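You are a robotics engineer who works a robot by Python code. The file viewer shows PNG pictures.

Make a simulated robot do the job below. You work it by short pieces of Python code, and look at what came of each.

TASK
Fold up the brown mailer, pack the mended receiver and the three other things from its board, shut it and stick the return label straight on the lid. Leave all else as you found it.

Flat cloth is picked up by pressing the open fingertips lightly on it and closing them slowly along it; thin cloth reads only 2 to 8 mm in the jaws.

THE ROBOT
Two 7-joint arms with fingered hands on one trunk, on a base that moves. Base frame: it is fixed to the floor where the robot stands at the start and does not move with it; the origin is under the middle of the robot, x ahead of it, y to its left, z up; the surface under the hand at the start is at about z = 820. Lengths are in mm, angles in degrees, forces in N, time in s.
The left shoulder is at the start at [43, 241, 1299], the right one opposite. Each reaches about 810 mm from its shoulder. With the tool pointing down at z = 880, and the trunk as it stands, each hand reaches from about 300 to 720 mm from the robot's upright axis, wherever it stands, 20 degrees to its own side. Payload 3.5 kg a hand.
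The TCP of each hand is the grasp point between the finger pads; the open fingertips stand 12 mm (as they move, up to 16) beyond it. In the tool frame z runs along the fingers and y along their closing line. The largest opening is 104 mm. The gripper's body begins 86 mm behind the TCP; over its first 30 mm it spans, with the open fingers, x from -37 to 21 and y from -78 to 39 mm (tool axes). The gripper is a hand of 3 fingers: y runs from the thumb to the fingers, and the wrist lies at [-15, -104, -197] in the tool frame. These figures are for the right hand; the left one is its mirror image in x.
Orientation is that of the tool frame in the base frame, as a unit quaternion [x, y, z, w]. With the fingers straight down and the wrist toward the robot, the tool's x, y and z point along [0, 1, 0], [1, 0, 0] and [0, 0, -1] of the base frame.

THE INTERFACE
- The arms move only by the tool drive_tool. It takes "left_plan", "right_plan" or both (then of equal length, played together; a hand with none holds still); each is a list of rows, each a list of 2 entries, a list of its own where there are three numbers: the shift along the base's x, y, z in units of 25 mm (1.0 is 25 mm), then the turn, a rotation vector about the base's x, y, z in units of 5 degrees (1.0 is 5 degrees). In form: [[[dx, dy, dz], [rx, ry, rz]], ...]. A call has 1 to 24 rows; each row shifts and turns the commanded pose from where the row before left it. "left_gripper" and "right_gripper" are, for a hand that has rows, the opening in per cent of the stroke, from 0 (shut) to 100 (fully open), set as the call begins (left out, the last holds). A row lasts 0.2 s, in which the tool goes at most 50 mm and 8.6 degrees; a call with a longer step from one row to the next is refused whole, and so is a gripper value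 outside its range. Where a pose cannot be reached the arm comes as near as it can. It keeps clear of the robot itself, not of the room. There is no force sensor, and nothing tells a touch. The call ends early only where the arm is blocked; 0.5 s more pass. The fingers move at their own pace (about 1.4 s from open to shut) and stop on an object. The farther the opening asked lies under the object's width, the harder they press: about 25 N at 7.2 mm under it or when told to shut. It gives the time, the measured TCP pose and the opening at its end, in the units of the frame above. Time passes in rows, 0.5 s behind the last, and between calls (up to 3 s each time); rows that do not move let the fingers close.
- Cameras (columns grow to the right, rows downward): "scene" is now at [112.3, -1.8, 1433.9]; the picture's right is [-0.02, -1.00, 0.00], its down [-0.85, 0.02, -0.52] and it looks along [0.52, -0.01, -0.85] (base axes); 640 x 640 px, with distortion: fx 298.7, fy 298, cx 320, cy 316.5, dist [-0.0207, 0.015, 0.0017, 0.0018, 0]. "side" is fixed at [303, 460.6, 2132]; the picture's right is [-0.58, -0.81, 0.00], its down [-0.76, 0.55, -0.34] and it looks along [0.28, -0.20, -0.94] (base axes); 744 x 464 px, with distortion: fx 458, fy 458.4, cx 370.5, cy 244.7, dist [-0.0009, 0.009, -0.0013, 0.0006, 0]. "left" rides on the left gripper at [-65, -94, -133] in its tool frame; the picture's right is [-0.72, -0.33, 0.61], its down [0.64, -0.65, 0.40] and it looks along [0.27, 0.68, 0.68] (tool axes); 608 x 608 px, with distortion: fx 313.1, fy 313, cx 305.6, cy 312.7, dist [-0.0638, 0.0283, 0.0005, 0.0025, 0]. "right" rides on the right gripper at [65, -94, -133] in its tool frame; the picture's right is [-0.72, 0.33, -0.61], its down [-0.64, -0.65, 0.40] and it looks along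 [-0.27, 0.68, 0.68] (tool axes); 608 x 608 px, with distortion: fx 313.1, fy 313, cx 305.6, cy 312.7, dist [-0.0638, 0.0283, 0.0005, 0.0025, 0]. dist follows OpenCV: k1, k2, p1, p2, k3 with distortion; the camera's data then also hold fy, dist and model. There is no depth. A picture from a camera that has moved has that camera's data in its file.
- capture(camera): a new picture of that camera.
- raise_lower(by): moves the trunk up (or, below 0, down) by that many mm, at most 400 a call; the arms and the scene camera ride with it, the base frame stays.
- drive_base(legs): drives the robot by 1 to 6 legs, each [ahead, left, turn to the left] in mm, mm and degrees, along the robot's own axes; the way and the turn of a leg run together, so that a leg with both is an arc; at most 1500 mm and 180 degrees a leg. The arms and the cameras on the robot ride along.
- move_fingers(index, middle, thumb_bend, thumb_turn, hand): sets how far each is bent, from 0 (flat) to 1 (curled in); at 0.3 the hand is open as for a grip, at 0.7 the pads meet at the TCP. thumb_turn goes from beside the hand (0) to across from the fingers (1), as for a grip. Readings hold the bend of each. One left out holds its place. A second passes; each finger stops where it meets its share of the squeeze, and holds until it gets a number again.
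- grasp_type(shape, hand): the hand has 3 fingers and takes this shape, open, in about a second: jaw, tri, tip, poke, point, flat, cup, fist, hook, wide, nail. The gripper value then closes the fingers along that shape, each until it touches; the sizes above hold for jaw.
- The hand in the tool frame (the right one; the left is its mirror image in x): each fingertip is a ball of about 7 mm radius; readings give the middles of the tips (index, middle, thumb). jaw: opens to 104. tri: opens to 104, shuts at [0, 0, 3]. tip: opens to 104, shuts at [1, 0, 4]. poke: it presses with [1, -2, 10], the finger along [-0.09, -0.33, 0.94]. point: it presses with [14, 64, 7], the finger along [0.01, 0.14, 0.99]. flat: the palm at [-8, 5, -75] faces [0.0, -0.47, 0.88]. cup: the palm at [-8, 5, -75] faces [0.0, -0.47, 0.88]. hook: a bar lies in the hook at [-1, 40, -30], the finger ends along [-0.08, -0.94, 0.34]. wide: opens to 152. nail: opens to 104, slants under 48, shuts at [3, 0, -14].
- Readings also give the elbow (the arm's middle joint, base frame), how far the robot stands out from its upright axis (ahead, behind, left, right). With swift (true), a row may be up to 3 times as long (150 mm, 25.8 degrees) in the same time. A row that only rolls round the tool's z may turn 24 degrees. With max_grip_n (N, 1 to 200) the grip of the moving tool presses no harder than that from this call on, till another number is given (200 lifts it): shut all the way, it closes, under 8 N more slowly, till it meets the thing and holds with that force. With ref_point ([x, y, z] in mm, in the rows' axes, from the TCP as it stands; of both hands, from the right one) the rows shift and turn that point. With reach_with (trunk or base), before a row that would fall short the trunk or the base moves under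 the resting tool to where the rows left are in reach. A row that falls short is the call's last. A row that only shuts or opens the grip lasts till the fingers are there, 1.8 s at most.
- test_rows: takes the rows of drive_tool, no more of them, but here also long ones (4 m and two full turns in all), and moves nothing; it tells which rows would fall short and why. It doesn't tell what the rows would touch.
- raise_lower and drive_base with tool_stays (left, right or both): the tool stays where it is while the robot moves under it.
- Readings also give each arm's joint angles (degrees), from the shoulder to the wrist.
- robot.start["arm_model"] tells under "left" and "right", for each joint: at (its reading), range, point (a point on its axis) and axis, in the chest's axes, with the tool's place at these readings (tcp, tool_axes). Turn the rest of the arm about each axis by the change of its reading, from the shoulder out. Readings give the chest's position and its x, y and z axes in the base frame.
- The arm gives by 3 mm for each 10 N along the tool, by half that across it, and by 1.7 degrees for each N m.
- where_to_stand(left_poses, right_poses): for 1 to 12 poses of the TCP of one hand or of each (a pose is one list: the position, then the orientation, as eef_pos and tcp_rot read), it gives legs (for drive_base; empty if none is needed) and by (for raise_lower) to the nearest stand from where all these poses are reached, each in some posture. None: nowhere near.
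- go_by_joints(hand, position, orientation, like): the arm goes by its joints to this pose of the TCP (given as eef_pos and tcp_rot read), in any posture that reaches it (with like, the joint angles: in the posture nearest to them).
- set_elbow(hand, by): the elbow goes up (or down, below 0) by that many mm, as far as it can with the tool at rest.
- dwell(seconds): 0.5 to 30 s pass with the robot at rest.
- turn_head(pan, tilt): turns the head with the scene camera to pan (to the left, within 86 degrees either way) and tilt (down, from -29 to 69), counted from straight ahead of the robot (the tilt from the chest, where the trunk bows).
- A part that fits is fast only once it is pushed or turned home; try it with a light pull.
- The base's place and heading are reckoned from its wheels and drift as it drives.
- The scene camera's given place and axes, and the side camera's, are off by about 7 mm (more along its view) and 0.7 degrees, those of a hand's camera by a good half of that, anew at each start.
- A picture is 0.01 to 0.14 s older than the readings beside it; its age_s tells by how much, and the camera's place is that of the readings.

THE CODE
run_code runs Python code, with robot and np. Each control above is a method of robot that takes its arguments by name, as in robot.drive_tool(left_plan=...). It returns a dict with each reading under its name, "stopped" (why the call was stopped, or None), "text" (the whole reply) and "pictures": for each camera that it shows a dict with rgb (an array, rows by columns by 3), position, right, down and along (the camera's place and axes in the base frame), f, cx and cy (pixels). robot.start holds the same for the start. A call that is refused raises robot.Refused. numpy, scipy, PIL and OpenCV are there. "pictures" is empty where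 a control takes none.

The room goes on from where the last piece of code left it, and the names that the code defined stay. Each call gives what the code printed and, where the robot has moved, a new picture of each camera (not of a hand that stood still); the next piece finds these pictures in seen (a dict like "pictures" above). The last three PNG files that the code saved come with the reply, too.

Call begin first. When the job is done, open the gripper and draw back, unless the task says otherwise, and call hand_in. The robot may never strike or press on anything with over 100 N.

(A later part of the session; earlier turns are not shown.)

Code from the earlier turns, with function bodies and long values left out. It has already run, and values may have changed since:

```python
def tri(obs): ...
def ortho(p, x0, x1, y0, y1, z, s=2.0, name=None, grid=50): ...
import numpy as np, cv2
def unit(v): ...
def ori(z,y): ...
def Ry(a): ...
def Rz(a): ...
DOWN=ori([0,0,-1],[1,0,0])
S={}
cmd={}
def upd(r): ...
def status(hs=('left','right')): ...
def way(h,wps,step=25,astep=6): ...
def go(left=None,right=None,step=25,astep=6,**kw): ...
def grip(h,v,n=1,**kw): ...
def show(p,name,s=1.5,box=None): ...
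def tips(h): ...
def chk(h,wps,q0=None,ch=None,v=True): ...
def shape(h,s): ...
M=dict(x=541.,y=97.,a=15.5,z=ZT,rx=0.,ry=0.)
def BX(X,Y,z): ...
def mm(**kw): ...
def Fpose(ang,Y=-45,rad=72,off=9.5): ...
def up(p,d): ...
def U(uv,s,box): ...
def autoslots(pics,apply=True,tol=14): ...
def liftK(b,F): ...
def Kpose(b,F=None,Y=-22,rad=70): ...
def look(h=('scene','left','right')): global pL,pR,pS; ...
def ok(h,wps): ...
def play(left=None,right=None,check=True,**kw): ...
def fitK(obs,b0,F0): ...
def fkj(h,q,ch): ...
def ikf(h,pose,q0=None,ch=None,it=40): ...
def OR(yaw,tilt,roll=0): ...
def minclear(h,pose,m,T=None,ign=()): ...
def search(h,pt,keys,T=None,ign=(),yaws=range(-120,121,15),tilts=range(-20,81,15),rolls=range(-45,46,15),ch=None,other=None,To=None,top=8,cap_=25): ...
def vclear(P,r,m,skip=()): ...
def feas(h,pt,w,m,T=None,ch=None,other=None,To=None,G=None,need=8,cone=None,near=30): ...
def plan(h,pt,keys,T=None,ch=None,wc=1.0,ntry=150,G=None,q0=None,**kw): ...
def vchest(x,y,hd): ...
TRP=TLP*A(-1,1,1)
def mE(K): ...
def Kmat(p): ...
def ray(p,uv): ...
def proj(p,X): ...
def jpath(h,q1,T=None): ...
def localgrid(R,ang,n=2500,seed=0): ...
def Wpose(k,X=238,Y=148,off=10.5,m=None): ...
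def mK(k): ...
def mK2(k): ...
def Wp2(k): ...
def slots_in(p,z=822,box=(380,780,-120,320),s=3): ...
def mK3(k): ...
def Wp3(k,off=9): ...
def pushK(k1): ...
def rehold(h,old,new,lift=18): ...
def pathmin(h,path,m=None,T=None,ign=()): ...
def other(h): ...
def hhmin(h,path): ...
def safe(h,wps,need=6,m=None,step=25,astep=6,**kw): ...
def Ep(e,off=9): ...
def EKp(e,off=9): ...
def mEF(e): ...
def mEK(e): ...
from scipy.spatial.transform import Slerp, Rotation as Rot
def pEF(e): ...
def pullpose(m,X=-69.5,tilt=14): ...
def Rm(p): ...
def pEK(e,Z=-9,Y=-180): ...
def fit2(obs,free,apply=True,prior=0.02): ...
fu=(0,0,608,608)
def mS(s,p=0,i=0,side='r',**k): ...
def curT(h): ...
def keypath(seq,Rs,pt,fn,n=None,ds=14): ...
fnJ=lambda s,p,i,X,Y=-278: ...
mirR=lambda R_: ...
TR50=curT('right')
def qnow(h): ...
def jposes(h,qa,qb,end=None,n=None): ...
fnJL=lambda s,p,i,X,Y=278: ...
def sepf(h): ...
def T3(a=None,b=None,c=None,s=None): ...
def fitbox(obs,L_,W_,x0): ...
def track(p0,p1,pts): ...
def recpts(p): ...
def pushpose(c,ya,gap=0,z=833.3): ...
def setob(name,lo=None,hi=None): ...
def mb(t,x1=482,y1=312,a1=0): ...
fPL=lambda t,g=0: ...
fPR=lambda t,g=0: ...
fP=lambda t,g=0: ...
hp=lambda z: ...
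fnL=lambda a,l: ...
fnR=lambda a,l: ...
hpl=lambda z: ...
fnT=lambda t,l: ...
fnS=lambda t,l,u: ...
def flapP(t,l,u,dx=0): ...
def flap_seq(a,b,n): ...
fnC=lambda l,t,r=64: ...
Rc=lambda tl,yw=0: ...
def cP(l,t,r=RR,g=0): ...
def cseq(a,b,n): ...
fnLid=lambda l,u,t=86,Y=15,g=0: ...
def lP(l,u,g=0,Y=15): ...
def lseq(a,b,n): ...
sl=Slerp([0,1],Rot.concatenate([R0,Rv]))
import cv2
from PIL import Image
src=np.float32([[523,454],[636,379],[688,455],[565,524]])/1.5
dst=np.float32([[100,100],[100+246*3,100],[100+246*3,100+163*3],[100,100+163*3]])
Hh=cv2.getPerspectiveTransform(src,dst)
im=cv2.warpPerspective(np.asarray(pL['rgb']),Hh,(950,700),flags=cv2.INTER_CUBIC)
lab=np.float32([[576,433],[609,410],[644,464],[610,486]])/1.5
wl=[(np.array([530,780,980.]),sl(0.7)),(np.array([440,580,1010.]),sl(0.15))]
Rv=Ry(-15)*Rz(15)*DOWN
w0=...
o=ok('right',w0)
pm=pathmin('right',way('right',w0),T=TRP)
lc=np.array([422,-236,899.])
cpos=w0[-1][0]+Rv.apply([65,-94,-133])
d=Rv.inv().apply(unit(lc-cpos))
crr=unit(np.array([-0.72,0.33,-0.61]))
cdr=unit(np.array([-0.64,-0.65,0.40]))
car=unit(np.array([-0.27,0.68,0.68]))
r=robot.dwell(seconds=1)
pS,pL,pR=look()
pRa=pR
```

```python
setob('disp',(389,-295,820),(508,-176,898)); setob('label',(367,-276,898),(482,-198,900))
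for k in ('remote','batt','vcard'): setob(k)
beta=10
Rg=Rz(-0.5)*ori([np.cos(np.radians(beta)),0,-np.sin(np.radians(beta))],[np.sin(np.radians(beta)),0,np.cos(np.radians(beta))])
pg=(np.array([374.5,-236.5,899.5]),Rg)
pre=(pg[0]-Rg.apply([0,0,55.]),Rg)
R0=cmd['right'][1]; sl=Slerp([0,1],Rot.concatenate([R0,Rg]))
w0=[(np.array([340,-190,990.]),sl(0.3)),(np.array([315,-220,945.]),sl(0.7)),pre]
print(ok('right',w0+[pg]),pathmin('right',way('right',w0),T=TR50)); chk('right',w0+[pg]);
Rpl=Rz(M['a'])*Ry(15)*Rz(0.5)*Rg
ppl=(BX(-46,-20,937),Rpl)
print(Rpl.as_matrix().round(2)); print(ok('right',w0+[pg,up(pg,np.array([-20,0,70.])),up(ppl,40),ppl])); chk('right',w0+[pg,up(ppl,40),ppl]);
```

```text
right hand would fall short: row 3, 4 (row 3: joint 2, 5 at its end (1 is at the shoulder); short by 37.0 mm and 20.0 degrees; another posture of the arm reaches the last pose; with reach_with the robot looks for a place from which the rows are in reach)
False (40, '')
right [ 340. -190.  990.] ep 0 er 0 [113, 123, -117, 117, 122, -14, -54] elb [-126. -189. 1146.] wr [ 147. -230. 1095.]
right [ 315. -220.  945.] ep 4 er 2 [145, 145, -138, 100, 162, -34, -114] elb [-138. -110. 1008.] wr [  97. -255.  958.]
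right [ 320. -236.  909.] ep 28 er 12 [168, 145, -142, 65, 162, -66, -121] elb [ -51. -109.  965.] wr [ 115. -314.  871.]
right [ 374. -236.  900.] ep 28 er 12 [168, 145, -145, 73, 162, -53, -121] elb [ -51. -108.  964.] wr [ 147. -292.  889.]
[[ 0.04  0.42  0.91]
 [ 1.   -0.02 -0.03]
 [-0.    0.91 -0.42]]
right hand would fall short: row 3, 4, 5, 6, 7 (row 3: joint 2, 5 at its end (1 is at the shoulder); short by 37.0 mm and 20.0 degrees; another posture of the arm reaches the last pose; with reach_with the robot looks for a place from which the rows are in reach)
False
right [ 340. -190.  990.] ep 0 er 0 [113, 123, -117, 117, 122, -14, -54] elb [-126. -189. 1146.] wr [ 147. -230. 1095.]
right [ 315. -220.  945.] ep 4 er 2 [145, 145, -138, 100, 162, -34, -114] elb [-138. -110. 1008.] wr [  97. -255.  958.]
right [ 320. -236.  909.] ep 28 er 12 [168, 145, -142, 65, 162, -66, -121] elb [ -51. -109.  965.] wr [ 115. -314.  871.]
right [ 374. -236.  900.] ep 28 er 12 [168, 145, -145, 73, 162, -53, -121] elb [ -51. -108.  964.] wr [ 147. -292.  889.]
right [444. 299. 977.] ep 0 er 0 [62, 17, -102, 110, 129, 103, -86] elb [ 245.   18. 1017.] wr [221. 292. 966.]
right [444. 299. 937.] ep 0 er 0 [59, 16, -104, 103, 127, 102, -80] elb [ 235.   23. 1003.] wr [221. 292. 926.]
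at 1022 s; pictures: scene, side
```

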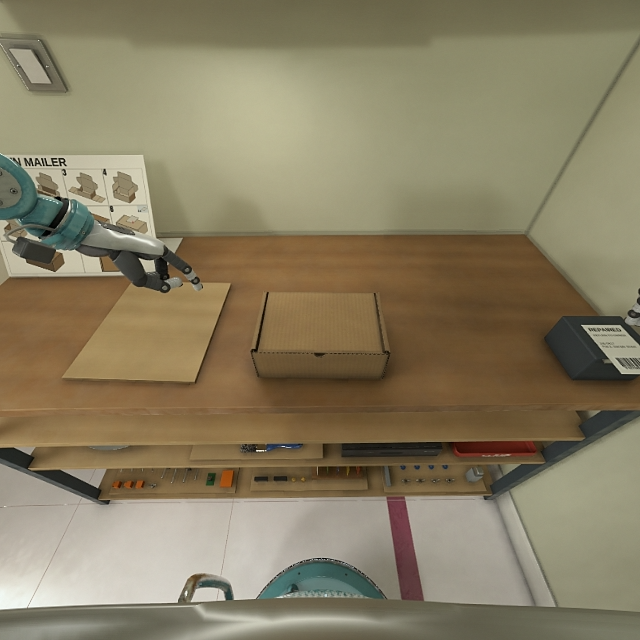

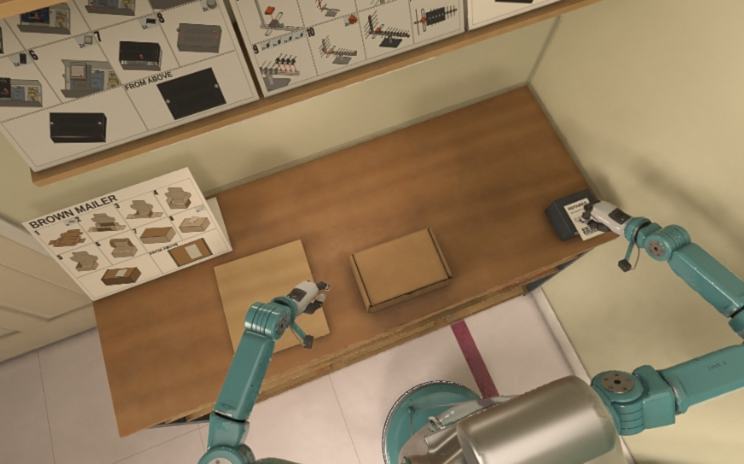

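```python
for seed in ([20,40,-60,80,-100,-50,90],[0,40,-20,70,-130,-60,90],[30,50,-80,70,-90,-50,90]):
    q,e,pts=ikf('right',pg,np.array(seed,float)); print(np.round(q),round(e,1),np.round(pts[-2:]) if False else '')
w0=[(np.array([400,0,1010.]),Ry(-10)*Rz(30)*DOWN),(np.array([430,110,1000.]),Ry(-20)*Rz(15)*DOWN),(np.array([450,130,990.]),Ry(-50)*Rz(5)*DOWN),(np.array([450,100,985.]),Rg),(np.array([380,-60,960.]),Rg),(np.array([320,-170,925.]),Rg),pre]
print(ok('right',w0+[pg,up(pg,np.array([-20,0,70.])),up(ppl,40),ppl]),pathmin('right',way('right',w0),T=TR50)); chk('right',w0+[pg,up(pg,np.array([-20,0,70.])),up(ppl,40),ppl]);
```

```text
[ 16.  75. -70.  80. -90. -88. 169.] 32.1 
[ 16.  75. -70.  80. -90. -88. 169.] 32.1 
[ 16.  75. -70.  80. -90. -88. 169.] 32.1 
right hand would fall short: row 7, 8, 9 (row 7: joint 7 at its end (1 is at the shoulder); short by 43.0 mm and 0.0 degrees; another posture of the arm reaches the last pose; with reach_with the robot looks for a place from which the rows are in reach)
False (40, '')
right [ 400.    0. 1010.] ep 0 er 0 [58, 86, -50, 127, 74, -48, 13] elb [  52. -221. 1182.] wr [ 284.  -65. 1190.]
right [ 430.  110. 1000.] ep 0 er 0 [53, 60, -50, 137, 28, -72, 52] elb [ 142. -171. 1088.] wr [ 271.   68. 1152.]
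right [450. 130. 990.] ep 0 er 0 [33, 52, -56, 135, -34, -66, 75] elb [ 109. -144. 1016.] wr [ 233.  106. 1038.]
right [450. 100. 985.] ep 0 er 0 [30, 51, -68, 115, -85, -73, 116] elb [  96. -139. 1004.] wr [238.  87. 916.]
right [380. -60. 960.] ep 0 er 0 [21, 76, -73, 111, -92, -86, 145] elb [  38. -208. 1100.] wr [168. -73. 891.]
right [ 320. -170.  925.] ep 0 er 0 [13, 81, -77, 93, -94, -98, 167] elb [  21. -215. 1121.] wr [ 107. -183.  856.]
right [ 320. -236.  909.] ep 16 er 6 [10, 80, -74, 85, -90, -98, 170] elb [  19. -214. 1116.] wr [ 105. -219.  850.]
right [ 374. -236.  900.] ep 17 er 7 [18, 75, -73, 80, -90, -89, 170] elb [  34. -206. 1094.] wr [ 158. -215.  844.]
right [ 354. -236.  970.] ep 12 er 5 [-22, 86, -32, 94, -90, -89, 170] elb [  11. -222. 1153.] wr [ 141. -224.  905.]
right [444. 299. 977.] ep 0 er 0 [25, 12, -64, 110, -75, -68, 77] elb [111.  39. 913.] wr [221. 292. 966.]
right [444. 299. 937.] ep 0 er 0 [24, 13, -66, 103, -79, -69, 86] elb [105.  37. 912.] wr [221. 292. 926.]
at 1022 s; pictures: scene, side
```

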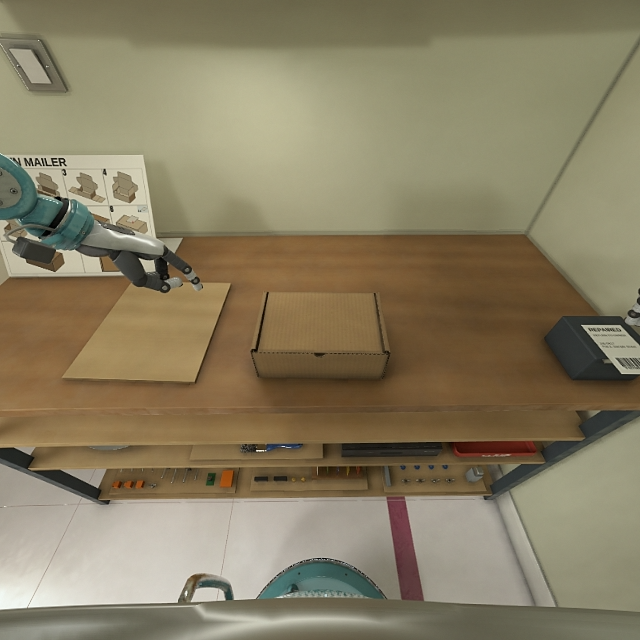

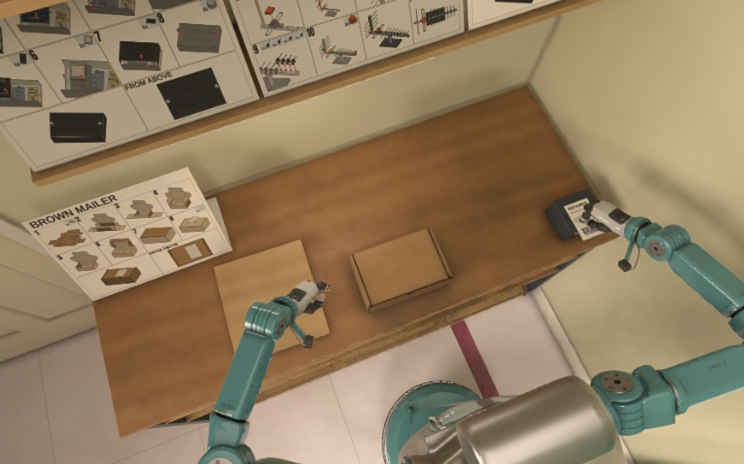

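```python
pi=(np.array([310,-200,975.]),Rg)
q=np.array([25,80,-65,95,92,80,-12.])
for p in (pi,pre,pg,up(pg,np.array([-20,0,70.])),(np.array([420,50,990.]),Rg),up(ppl,40),ppl,up(ppl,np.array([-50,0,0.]))):
    q,e,pts=ikf('right',p,q); print(np.round(p[0]),np.round(q),round(e,1),np.round(pts).tolist() if False else '')
qa=qnow('right'); qb,e,_=ikf('right',pi,np.array([25,80,-65,95,92,80,-12.]))
jp=jposes('right',qa,qb,pi)
print(len(jp)); 
for p in jp[::3]: print(np.round(p[0]), np.round(p[1].apply([0,0,1]),2), np.round(p[0]+p[1].apply([-15,-104,-197])))
print(pathmin('right',jp,T=TR50), ok('right',jp))
```

```text
[ 310. -200.  975.] [  9.  91. -74.  99.  89. 100.  -8.] 0.0 
[ 320. -236.  909.] [ 10.  77. -73.  76.  87.  98.   2.] 0.4 
[ 374. -236.  900.] [ 17.  71. -71.  68.  84.  89.   4.] 0.2 
[ 354. -236.  970.] [ 14.  87. -70.  87.  89.  91.  -0.] 0.3 
[420.  50. 990.] [ 22.  61. -64. 120.  92.  74. -58.] 0.0 
[444. 299. 977.] [  30.   14.  -68.  110.  108.   73. -101.] 0.2 
[444. 299. 937.] [ 28.  14. -70. 103. 104.  73. -93.] 0.0 
[394. 299. 937.] [ 23.  16. -74. 110.  99.  77. -96.] 0.1 
21
[ 409. -172.  994.] [ 0.31  0.01 -0.95] [ 255. -212. 1151.]
[ 428. -177.  978.] [ 0.46  0.02 -0.89] [ 250. -215. 1107.]
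[ 436. -183.  967.] [ 0.6   0.02 -0.8 ] [ 237. -216. 1064.]
[ 431. -189.  960.] [ 0.72  0.01 -0.69] [ 218. -217. 1023.]
[ 413. -193.  958.] [ 0.82  0.01 -0.57] [ 193. -217.  986.]
[ 384. -197.  961.] [ 0.9  -0.   -0.43] [ 161. -216.  952.]
[ 343. -199.  968.] [ 0.96 -0.01 -0.28] [ 125. -215.  923.]
(21, 'label:thumb') True
at 1023 s; pictures: scene, side
```

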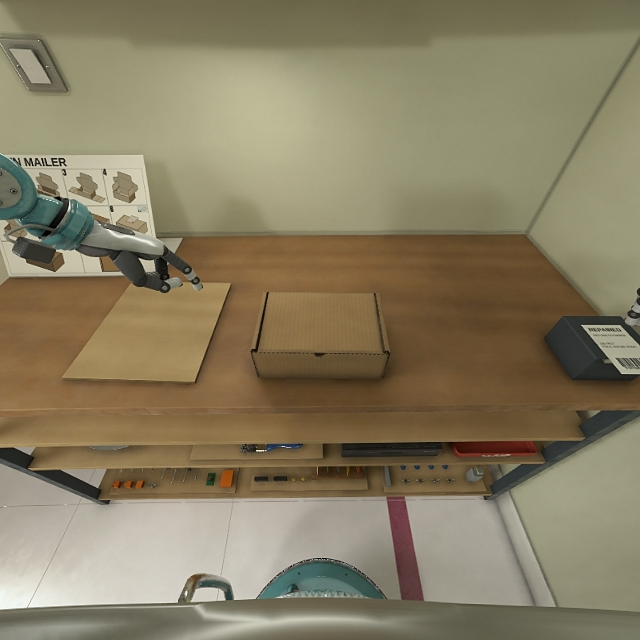

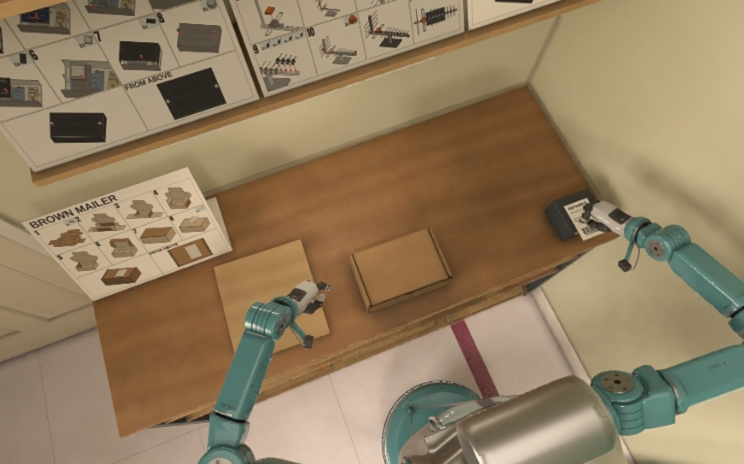

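```python
go(right=[up(cmd['right'],np.array([-5,0,35.]))])
pi=(np.array([310,-200,1005.]),Rg)
qa=qnow('right'); qb,e,_=ikf('right',pi,np.array([15,90,-70,99,90,95,-10.]))
jp=jposes('right',qa,qb,pi)
o=ok('right',jp); pm=pathmin('right',jp,T=curT('right')); print(np.round(qa),np.round(qb),o,pm)
if o is True and pm[0]>25:
    play(right=jp)
    w0=[up(pre,np.array([-10,10,30.])),pre]
    o=ok('right',w0+[pg]); print(o)
    if o is True:
        go(right=w0,step=15,rg=30)
        r=robot.dwell(seconds=1); upd(r)
        print(curT('right'))
        pS,pL,pR=look(); pRb=pR; show(pR,'R.png',1.5,fu)
```

```text
right p [ 395.9 -168.4 1034.3] z [ 0.26 -0.   -0.97] y [0.93 0.26 0.25] err [ 0.9  1.6 -0.7] [-0.1  0.1 -0.1] w 0.1 jaw q [51, 106, -52, 111, 105, -27, -13] elb [ -22. -219. 1251.]
[ 51. 106. -52. 111. 105. -27. -13.] [ 10.  97. -75. 105.  91. 100.  -8.] True (40, '')
right p [ 310.9 -200.1 1005.7] z [ 0.98 -0.   -0.18] y [ 0.18 -0.01  0.98] err [ 0.9 -0.1  0.7] [0.2 0.1 0.2] w 0.1 jaw q [24, 97, -88, 105, 90, 98, -8] elb [   5. -225. 1202.]
True
right p [ 320.3 -234.3  908. ] z [ 0.98 -0.   -0.17] y [ 0.17 -0.01  0.98] err [-0.1  1.7 -1.1] [0.3 0.  0.4] w 29.5 jaw q [22, 78, -88, 76, 90, 101, 2] elb [  31. -211. 1107.]
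[[  5.5  23.2   3.8]
 [-10.7  22.2   4. ]
 [  0.1 -24.6   2.8]]
at 1033 s; pictures: scene, right, side, R.png
```

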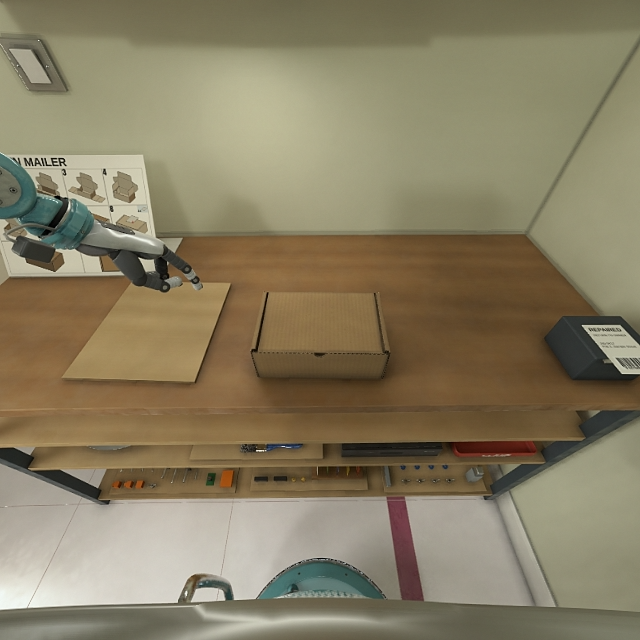

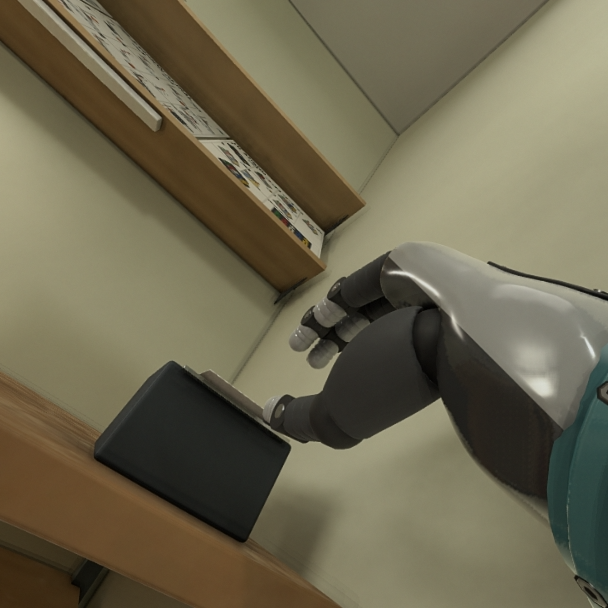

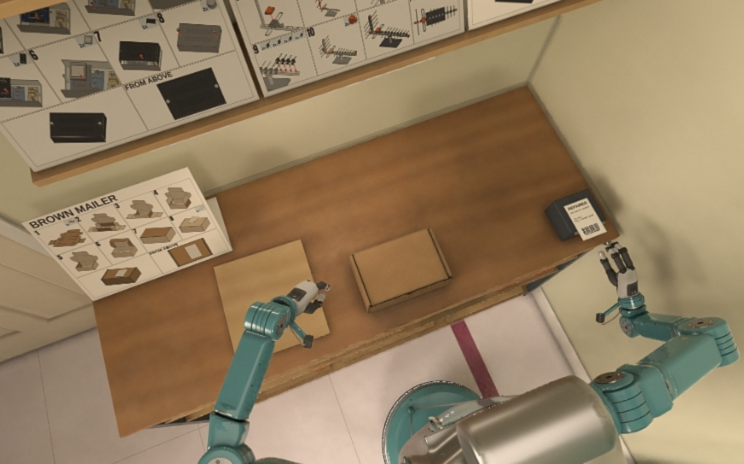

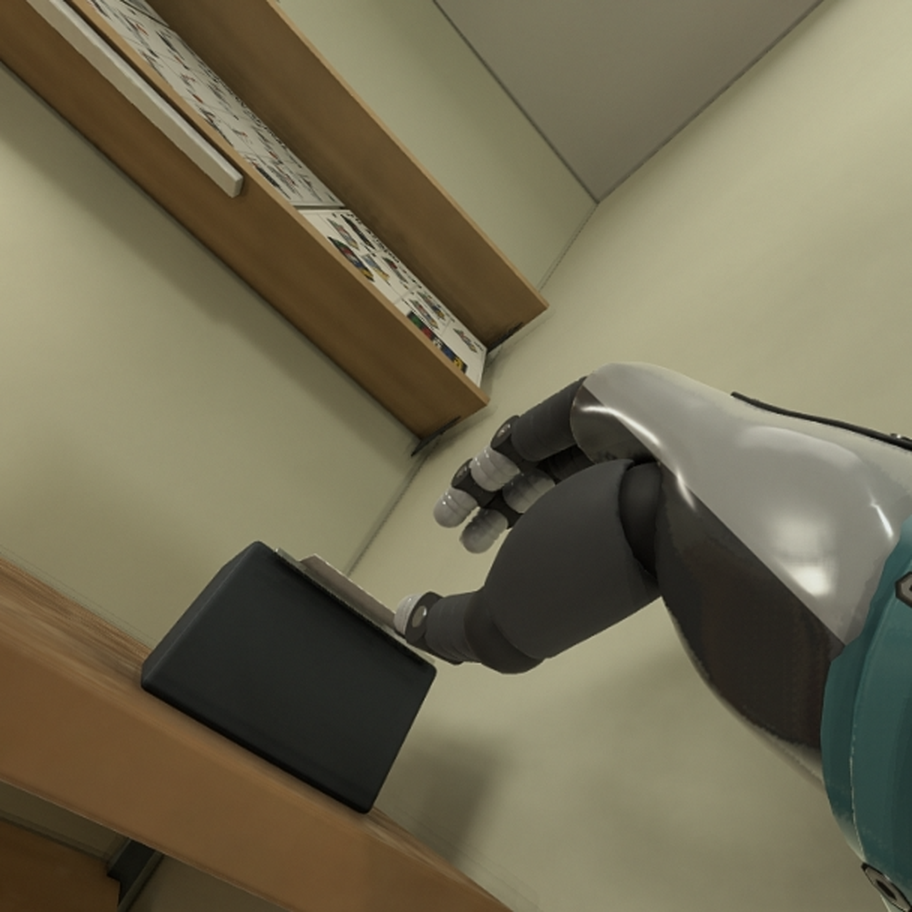

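```python
import builtins
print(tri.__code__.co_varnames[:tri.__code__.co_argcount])
bz=(160,340,310,460)
show(pRb,'Z1.png',6,bz)
try:
    print(tri([(pRa,U((298,745),1.5,fu)),(pRb,U((315,554),1.5,fu))]))
    print(tri([(pRa,U((309,686),1.5,fu)),(pRb,U((279,548),1.5,fu))]))
except Exception as e: print('E',e)
print(proj(pRb,np.array([[368,-199,899],[368,-274,899],[390,-187,899.]])))
```

```text
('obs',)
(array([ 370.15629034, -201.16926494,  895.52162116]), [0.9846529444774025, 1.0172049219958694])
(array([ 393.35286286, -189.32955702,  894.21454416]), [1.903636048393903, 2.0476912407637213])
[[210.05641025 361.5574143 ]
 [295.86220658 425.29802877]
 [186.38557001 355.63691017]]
at 1033 s; pictures: Z1.png
```

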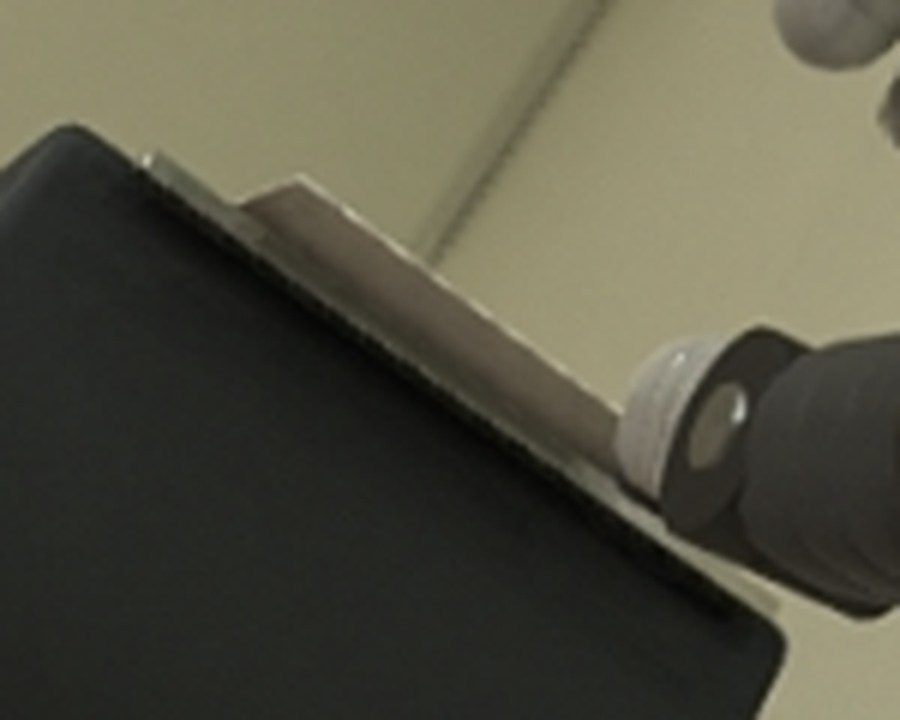

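```python
pg=(np.array([377,-238.5,896.3]),Rg)
go(right=[(pg[0]-Rg.apply([0,0,30.]),Rg),pg],step=8)
r=robot.dwell(seconds=0.5); upd(r); print(S['right'][0],tips('right'))
pS,pL,pR=look(); show(pR,'R.png',3,(150,250,450,500))
```

```text
right p [ 378.  -238.1  896.5] z [ 0.98 -0.   -0.18] y [ 0.18 -0.01  0.98] err [1.  0.4 0.2] [0.2 0.1 0.2] w 29.5 jaw q [27, 71, -84, 66, 89, 92, 5] elb [  51. -198. 1077.]
[ 378.39663342 -238.17306274  896.7       ] [[ 386.22876756 -232.80964655  918.89958201]
 [ 386.16562316 -249.00499576  917.81023509]
 [ 376.84670272 -237.95848648  871.99045383]]
at 1035 s; pictures: scene, right, side, R.png
```

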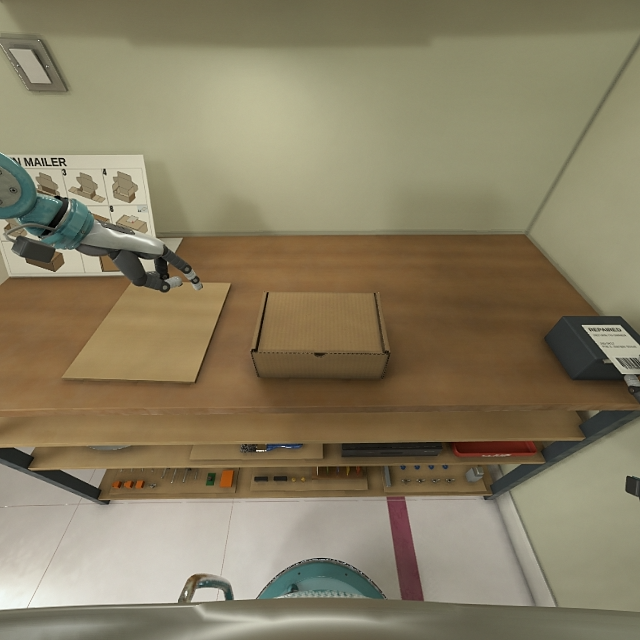

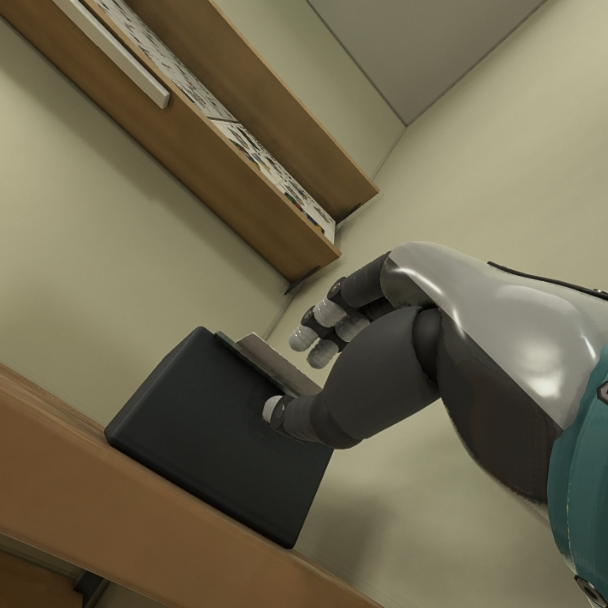

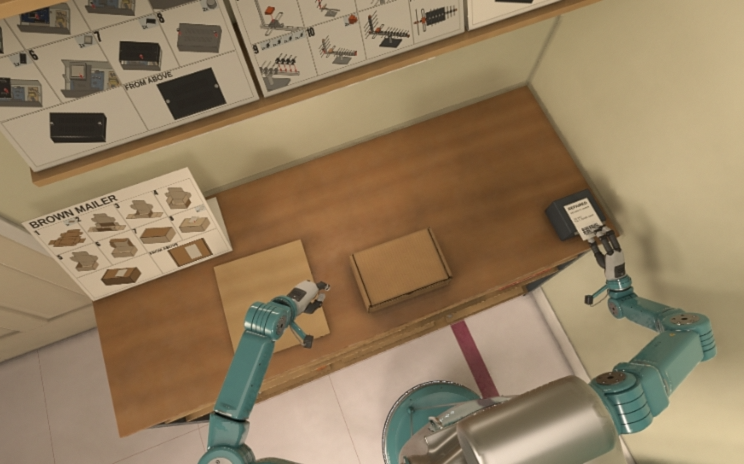

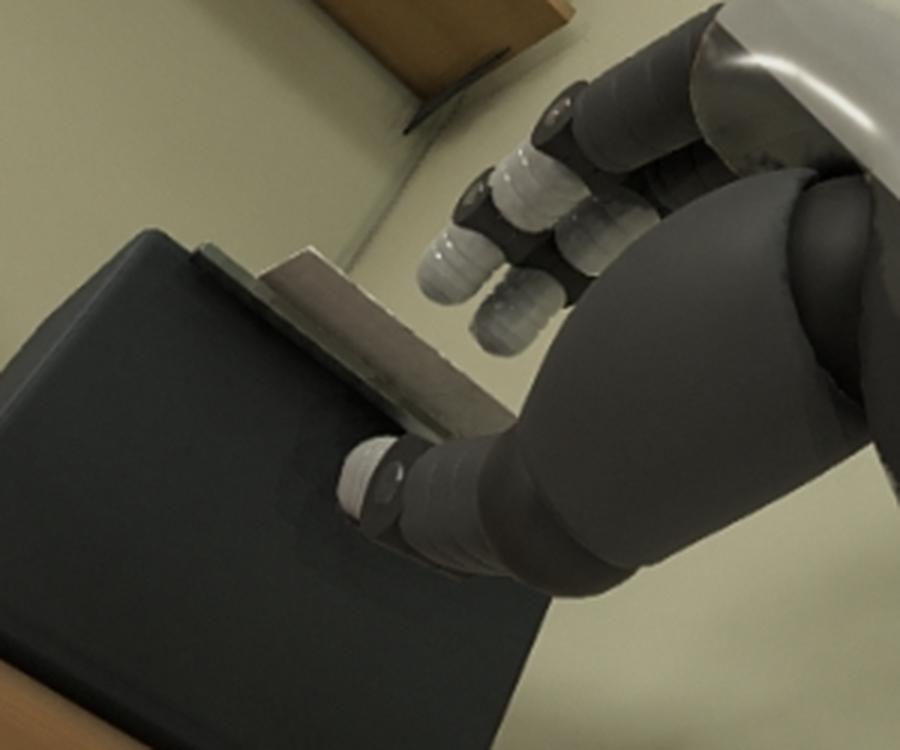

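```python
grip('right',12,n=4,max_grip_n=18)
print(tips('right'))
grip('right',0,n=6,max_grip_n=18)
r=robot.dwell(seconds=1.5); upd(r); status(); print(tips('right'),curT('right'))
pS,pL,pR=look(); show(pR,'R.png',3,(150,250,450,500))
```

```text
right p [ 378.3 -238.3  896.7] z [ 0.98 -0.   -0.18] y [ 0.18 -0.01  0.98] err [1.3 0.2 0.4] [0.2 0.1 0.2] w 10.8 jaw q [27, 71, -84, 66, 89, 92, 5] elb [  51. -198. 1077.]
[[ 384.72861944 -232.87884548  908.59032915]
 [ 383.82153105 -248.97391524  908.46415541]
 [ 378.23074526 -237.82986049  881.8896722 ]]
right p [ 378.3 -238.2  897. ] z [ 0.99 -0.   -0.17] y [ 0.17 -0.01  0.99] err [1.3 0.3 0.7] [ 0.3 -0.1  0.2] w 0.0 jaw q [27, 71, -84, 66, 89, 92, 5] elb [  51. -198. 1077.]
left p [ 440.4  582.  1009. ] z [-0.15 -0.02 -0.99] y [ 0.74 -0.67 -0.1 ] err [ 0.4  2.  -1. ] [0.2 0.  0.2] w 0.0 point q [99, 64, -88, 103, 99, -62, -3] elb [ 164.  817. 1197.]
right p [ 378.3 -238.2  897. ] z [ 0.99 -0.   -0.17] y [ 0.17 -0.01  0.99] err [1.3 0.3 0.7] [ 0.3 -0.1  0.2] w 0.0 jaw q [27, 71, -84, 66, 89, 92, 5] elb [  51. -198. 1077.]
[[ 383.17817344 -233.2351395   899.83341483]
 [ 382.78888055 -248.63944568  900.81616717]
 [ 380.03699576 -237.86524065  890.0991883 ]] [[  5.    3.6   4.3]
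 [-10.4   4.6   3.8]
 [  0.3  -6.5   2.9]]
at 1040 s; pictures: scene, right, side, R.png
```

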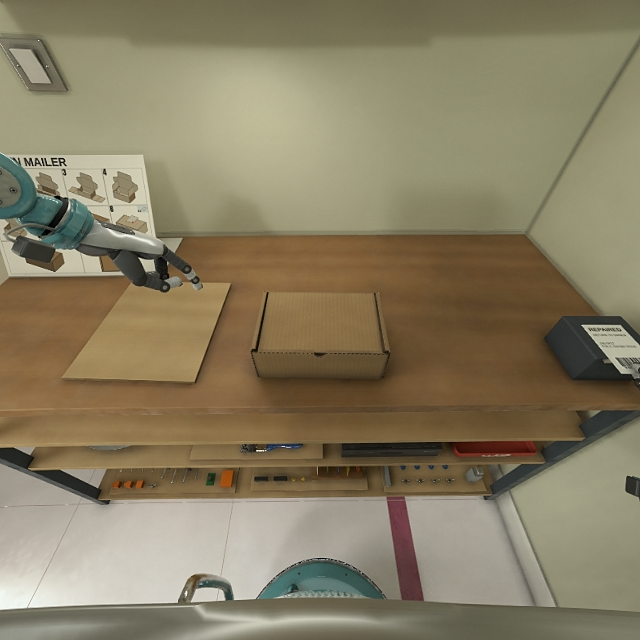

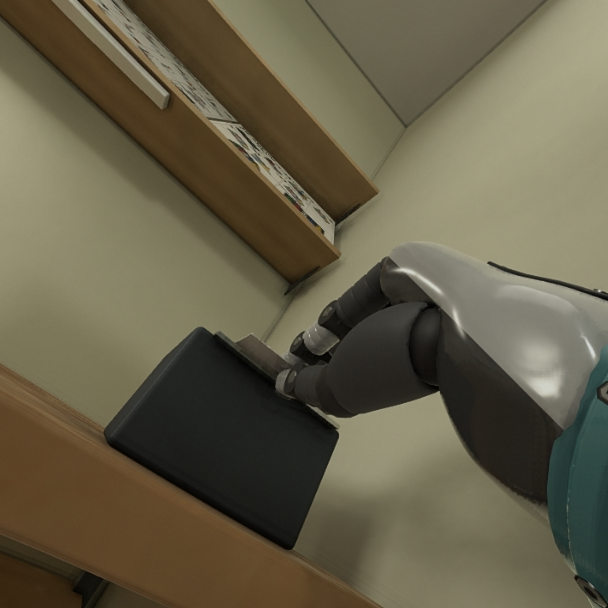

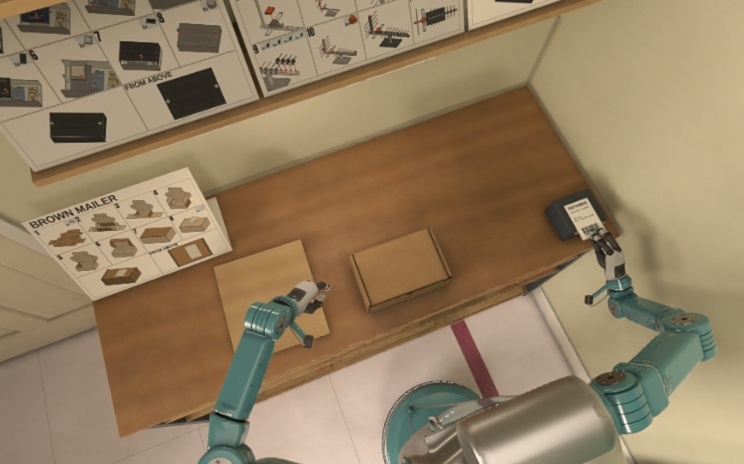

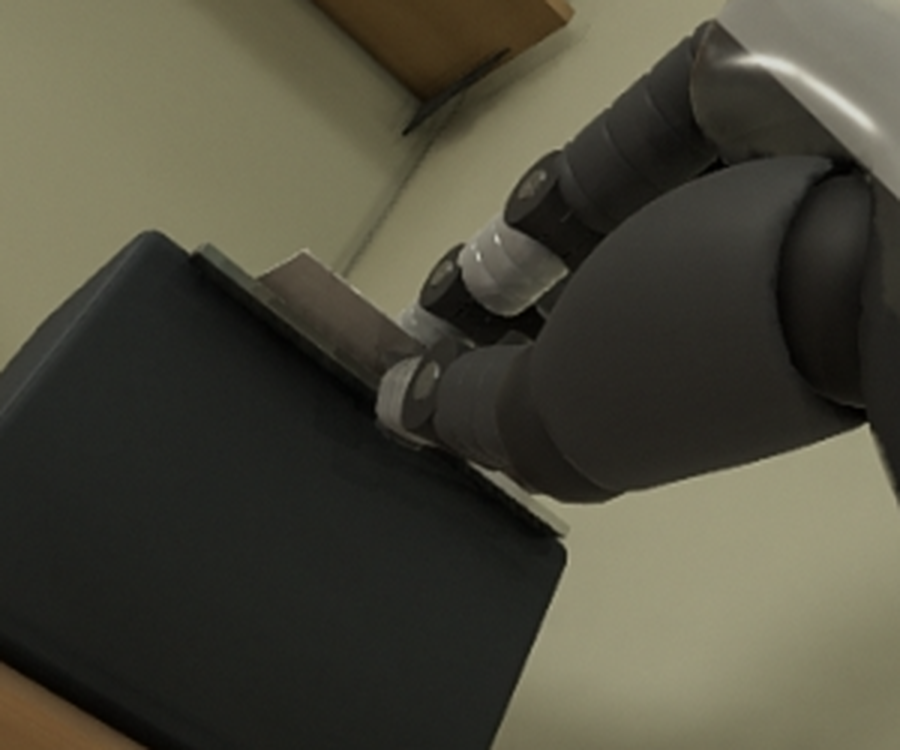

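```python
r=robot.turn_head(pan=-45,tilt=42); upd(r)
pS0,_,_=look()
go(right=[up(pg,np.array([-1,0,10.]))],step=2.5)
r=robot.dwell(seconds=0.5); upd(r); print(S['right'][0]-cmd['right'][0],curT('right'))
pS,pL,pR=look(); show(pR,'R.png',3,(150,250,450,500))
c=proj(pS,np.array([420,-238,896.]))[0]; bd=(int(c[0])-70,int(c[1])-60,int(c[0])+70,int(c[1])+60)
show(pS0,'S0.png',6,bd); show(pS,'S1.png',6,bd)
```

```text
right p [ 377.5 -239.1  906.8] z [ 0.98 -0.01 -0.17] y [ 0.17 -0.01  0.98] err [ 1.5 -0.6  0.5] [0.3 0.  0.1] w 0.0 jaw q [27, 73, -84, 69, 89, 92, 4] elb [  49. -202. 1086.]
[ 1.61809937 -0.68986397  0.8       ] [[  6.3   3.9   4.4]
 [-11.7   4.    4.3]
 [ -0.2  -5.8   2.3]]
at 1044 s; pictures: scene, right, side, R.png, S0.png, S1.png
```

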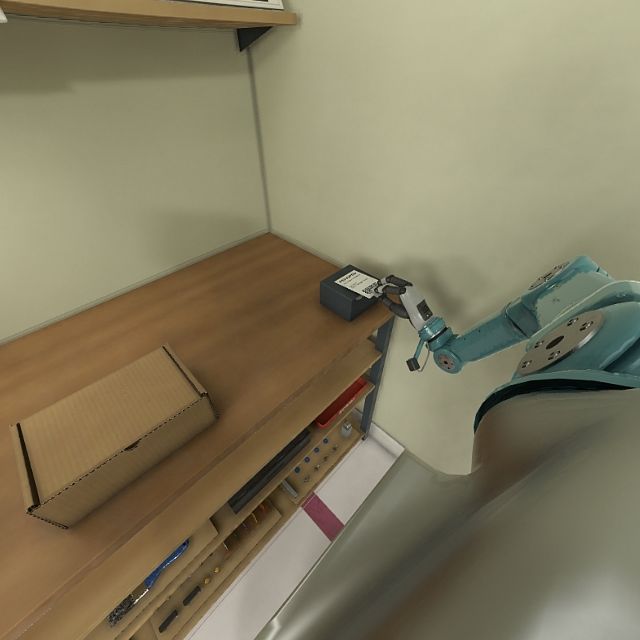

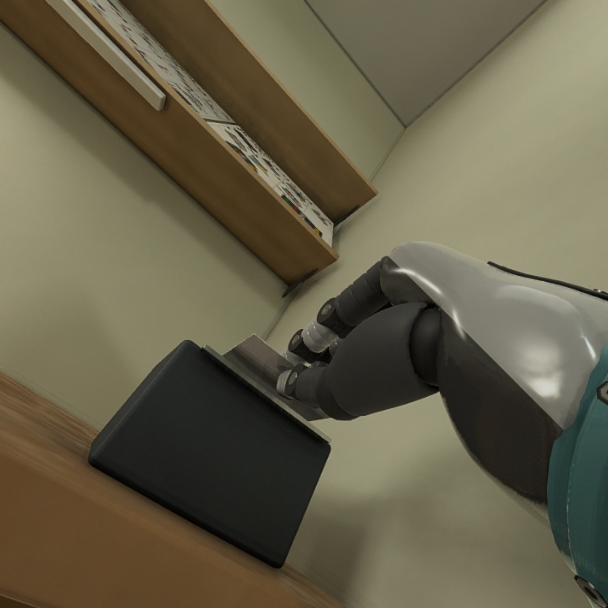

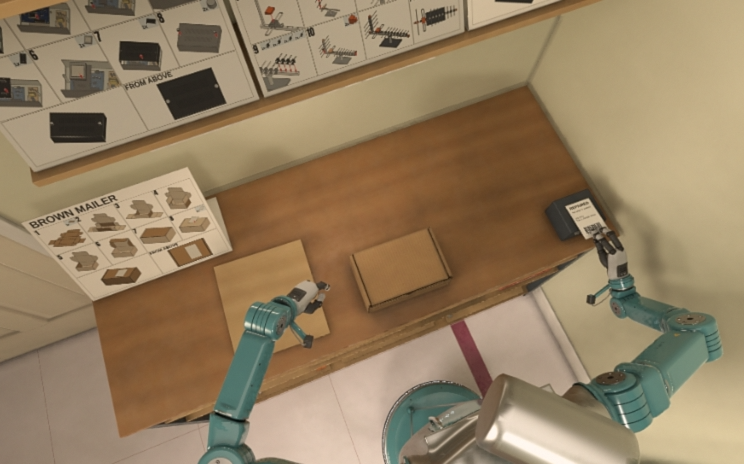

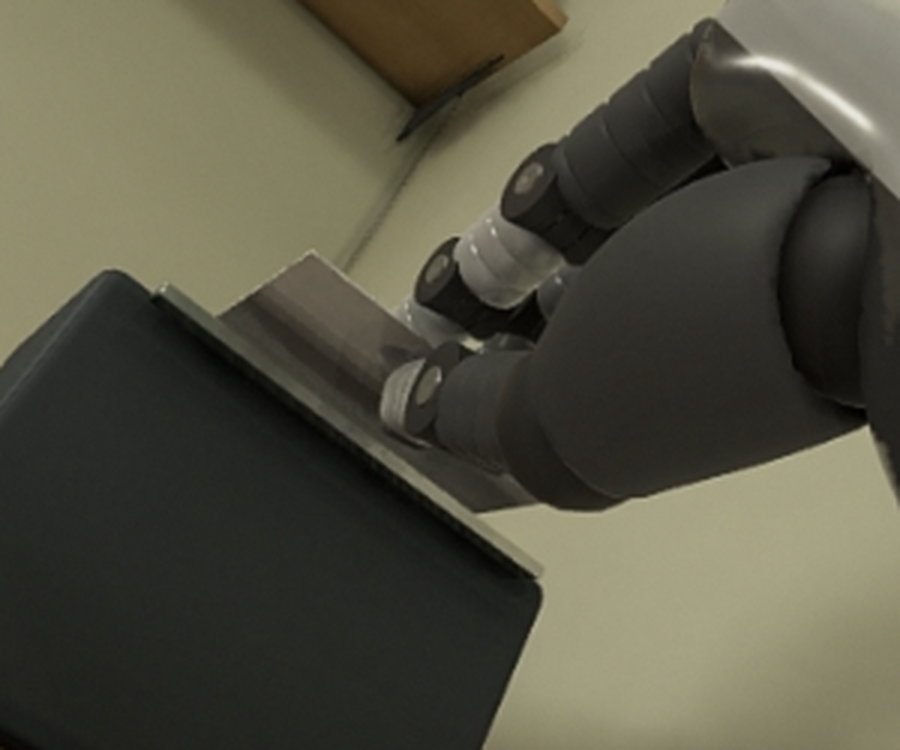

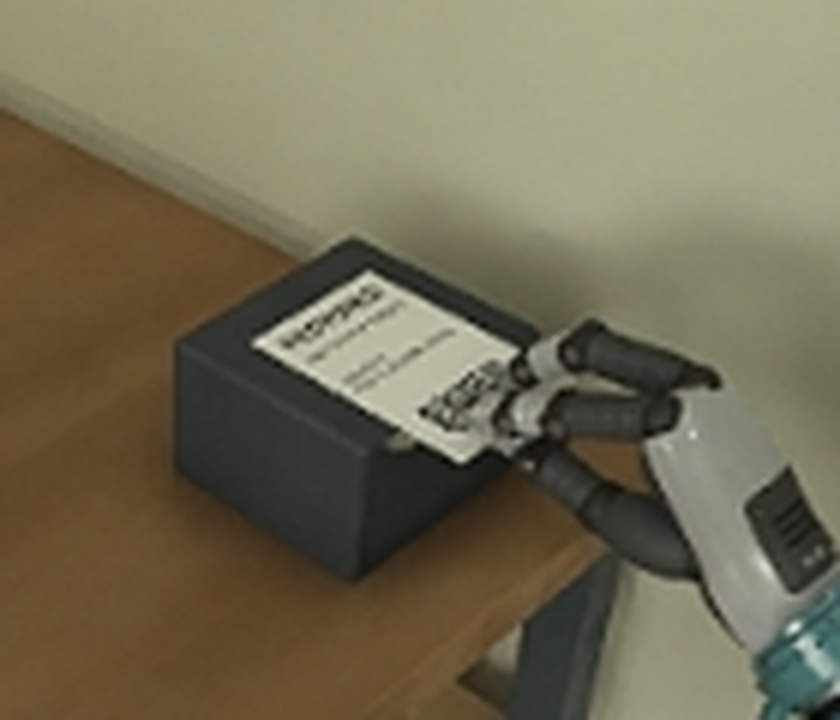

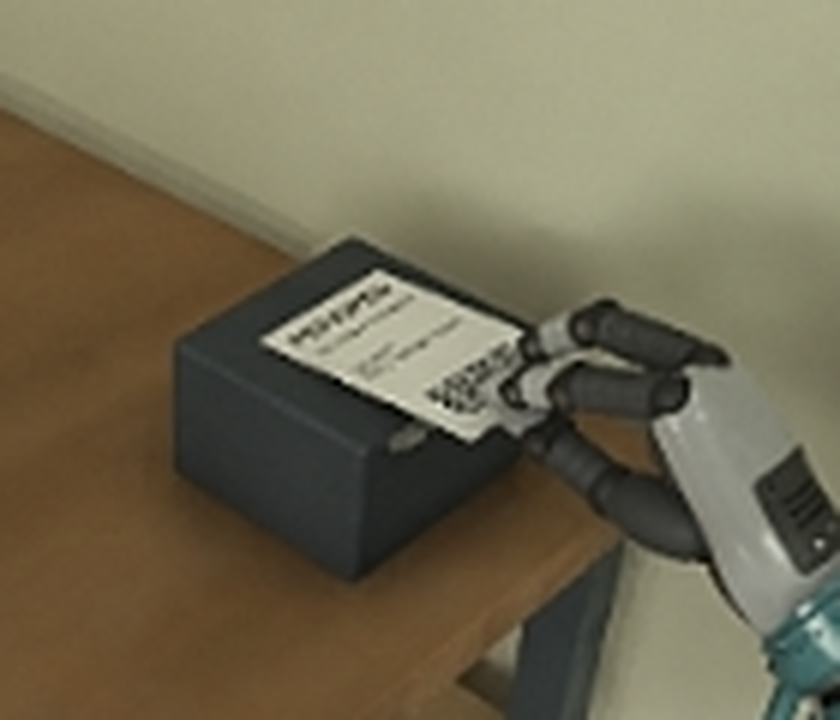

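```python
go(right=[up(pg,np.array([-3,0,30.])),up(pg,np.array([-6,6,65.]))],step=5)
r=robot.dwell(seconds=1); upd(r); print(S['right'][0]-cmd['right'][0],curT('right'))
pS,pL,pR=look(); show(pR,'R.png',3,(150,280,450,530))
bd=(bd[0],bd[1]-20,bd[2],bd[3]-20); show(pS,'S1.png',6,bd)
```

```text
right p [ 372.1 -232.2  960. ] z [ 0.98 -0.01 -0.18] y [ 0.18 -0.01  0.98] err [ 1.1  0.3 -1.3] [0.3 0.2 0. ] w 0.0 jaw q [28, 84, -82, 85, 90, 89, 0] elb [  30. -219. 1140.]
[ 1.15365009  0.40519022 -1.2       ] [[  6.3   3.9   4.4]
 [-12.1   4.8   3. ]
 [ -0.2  -5.8   2.3]]
at 1048 s; pictures: scene, right, side, R.png, S1.png
```

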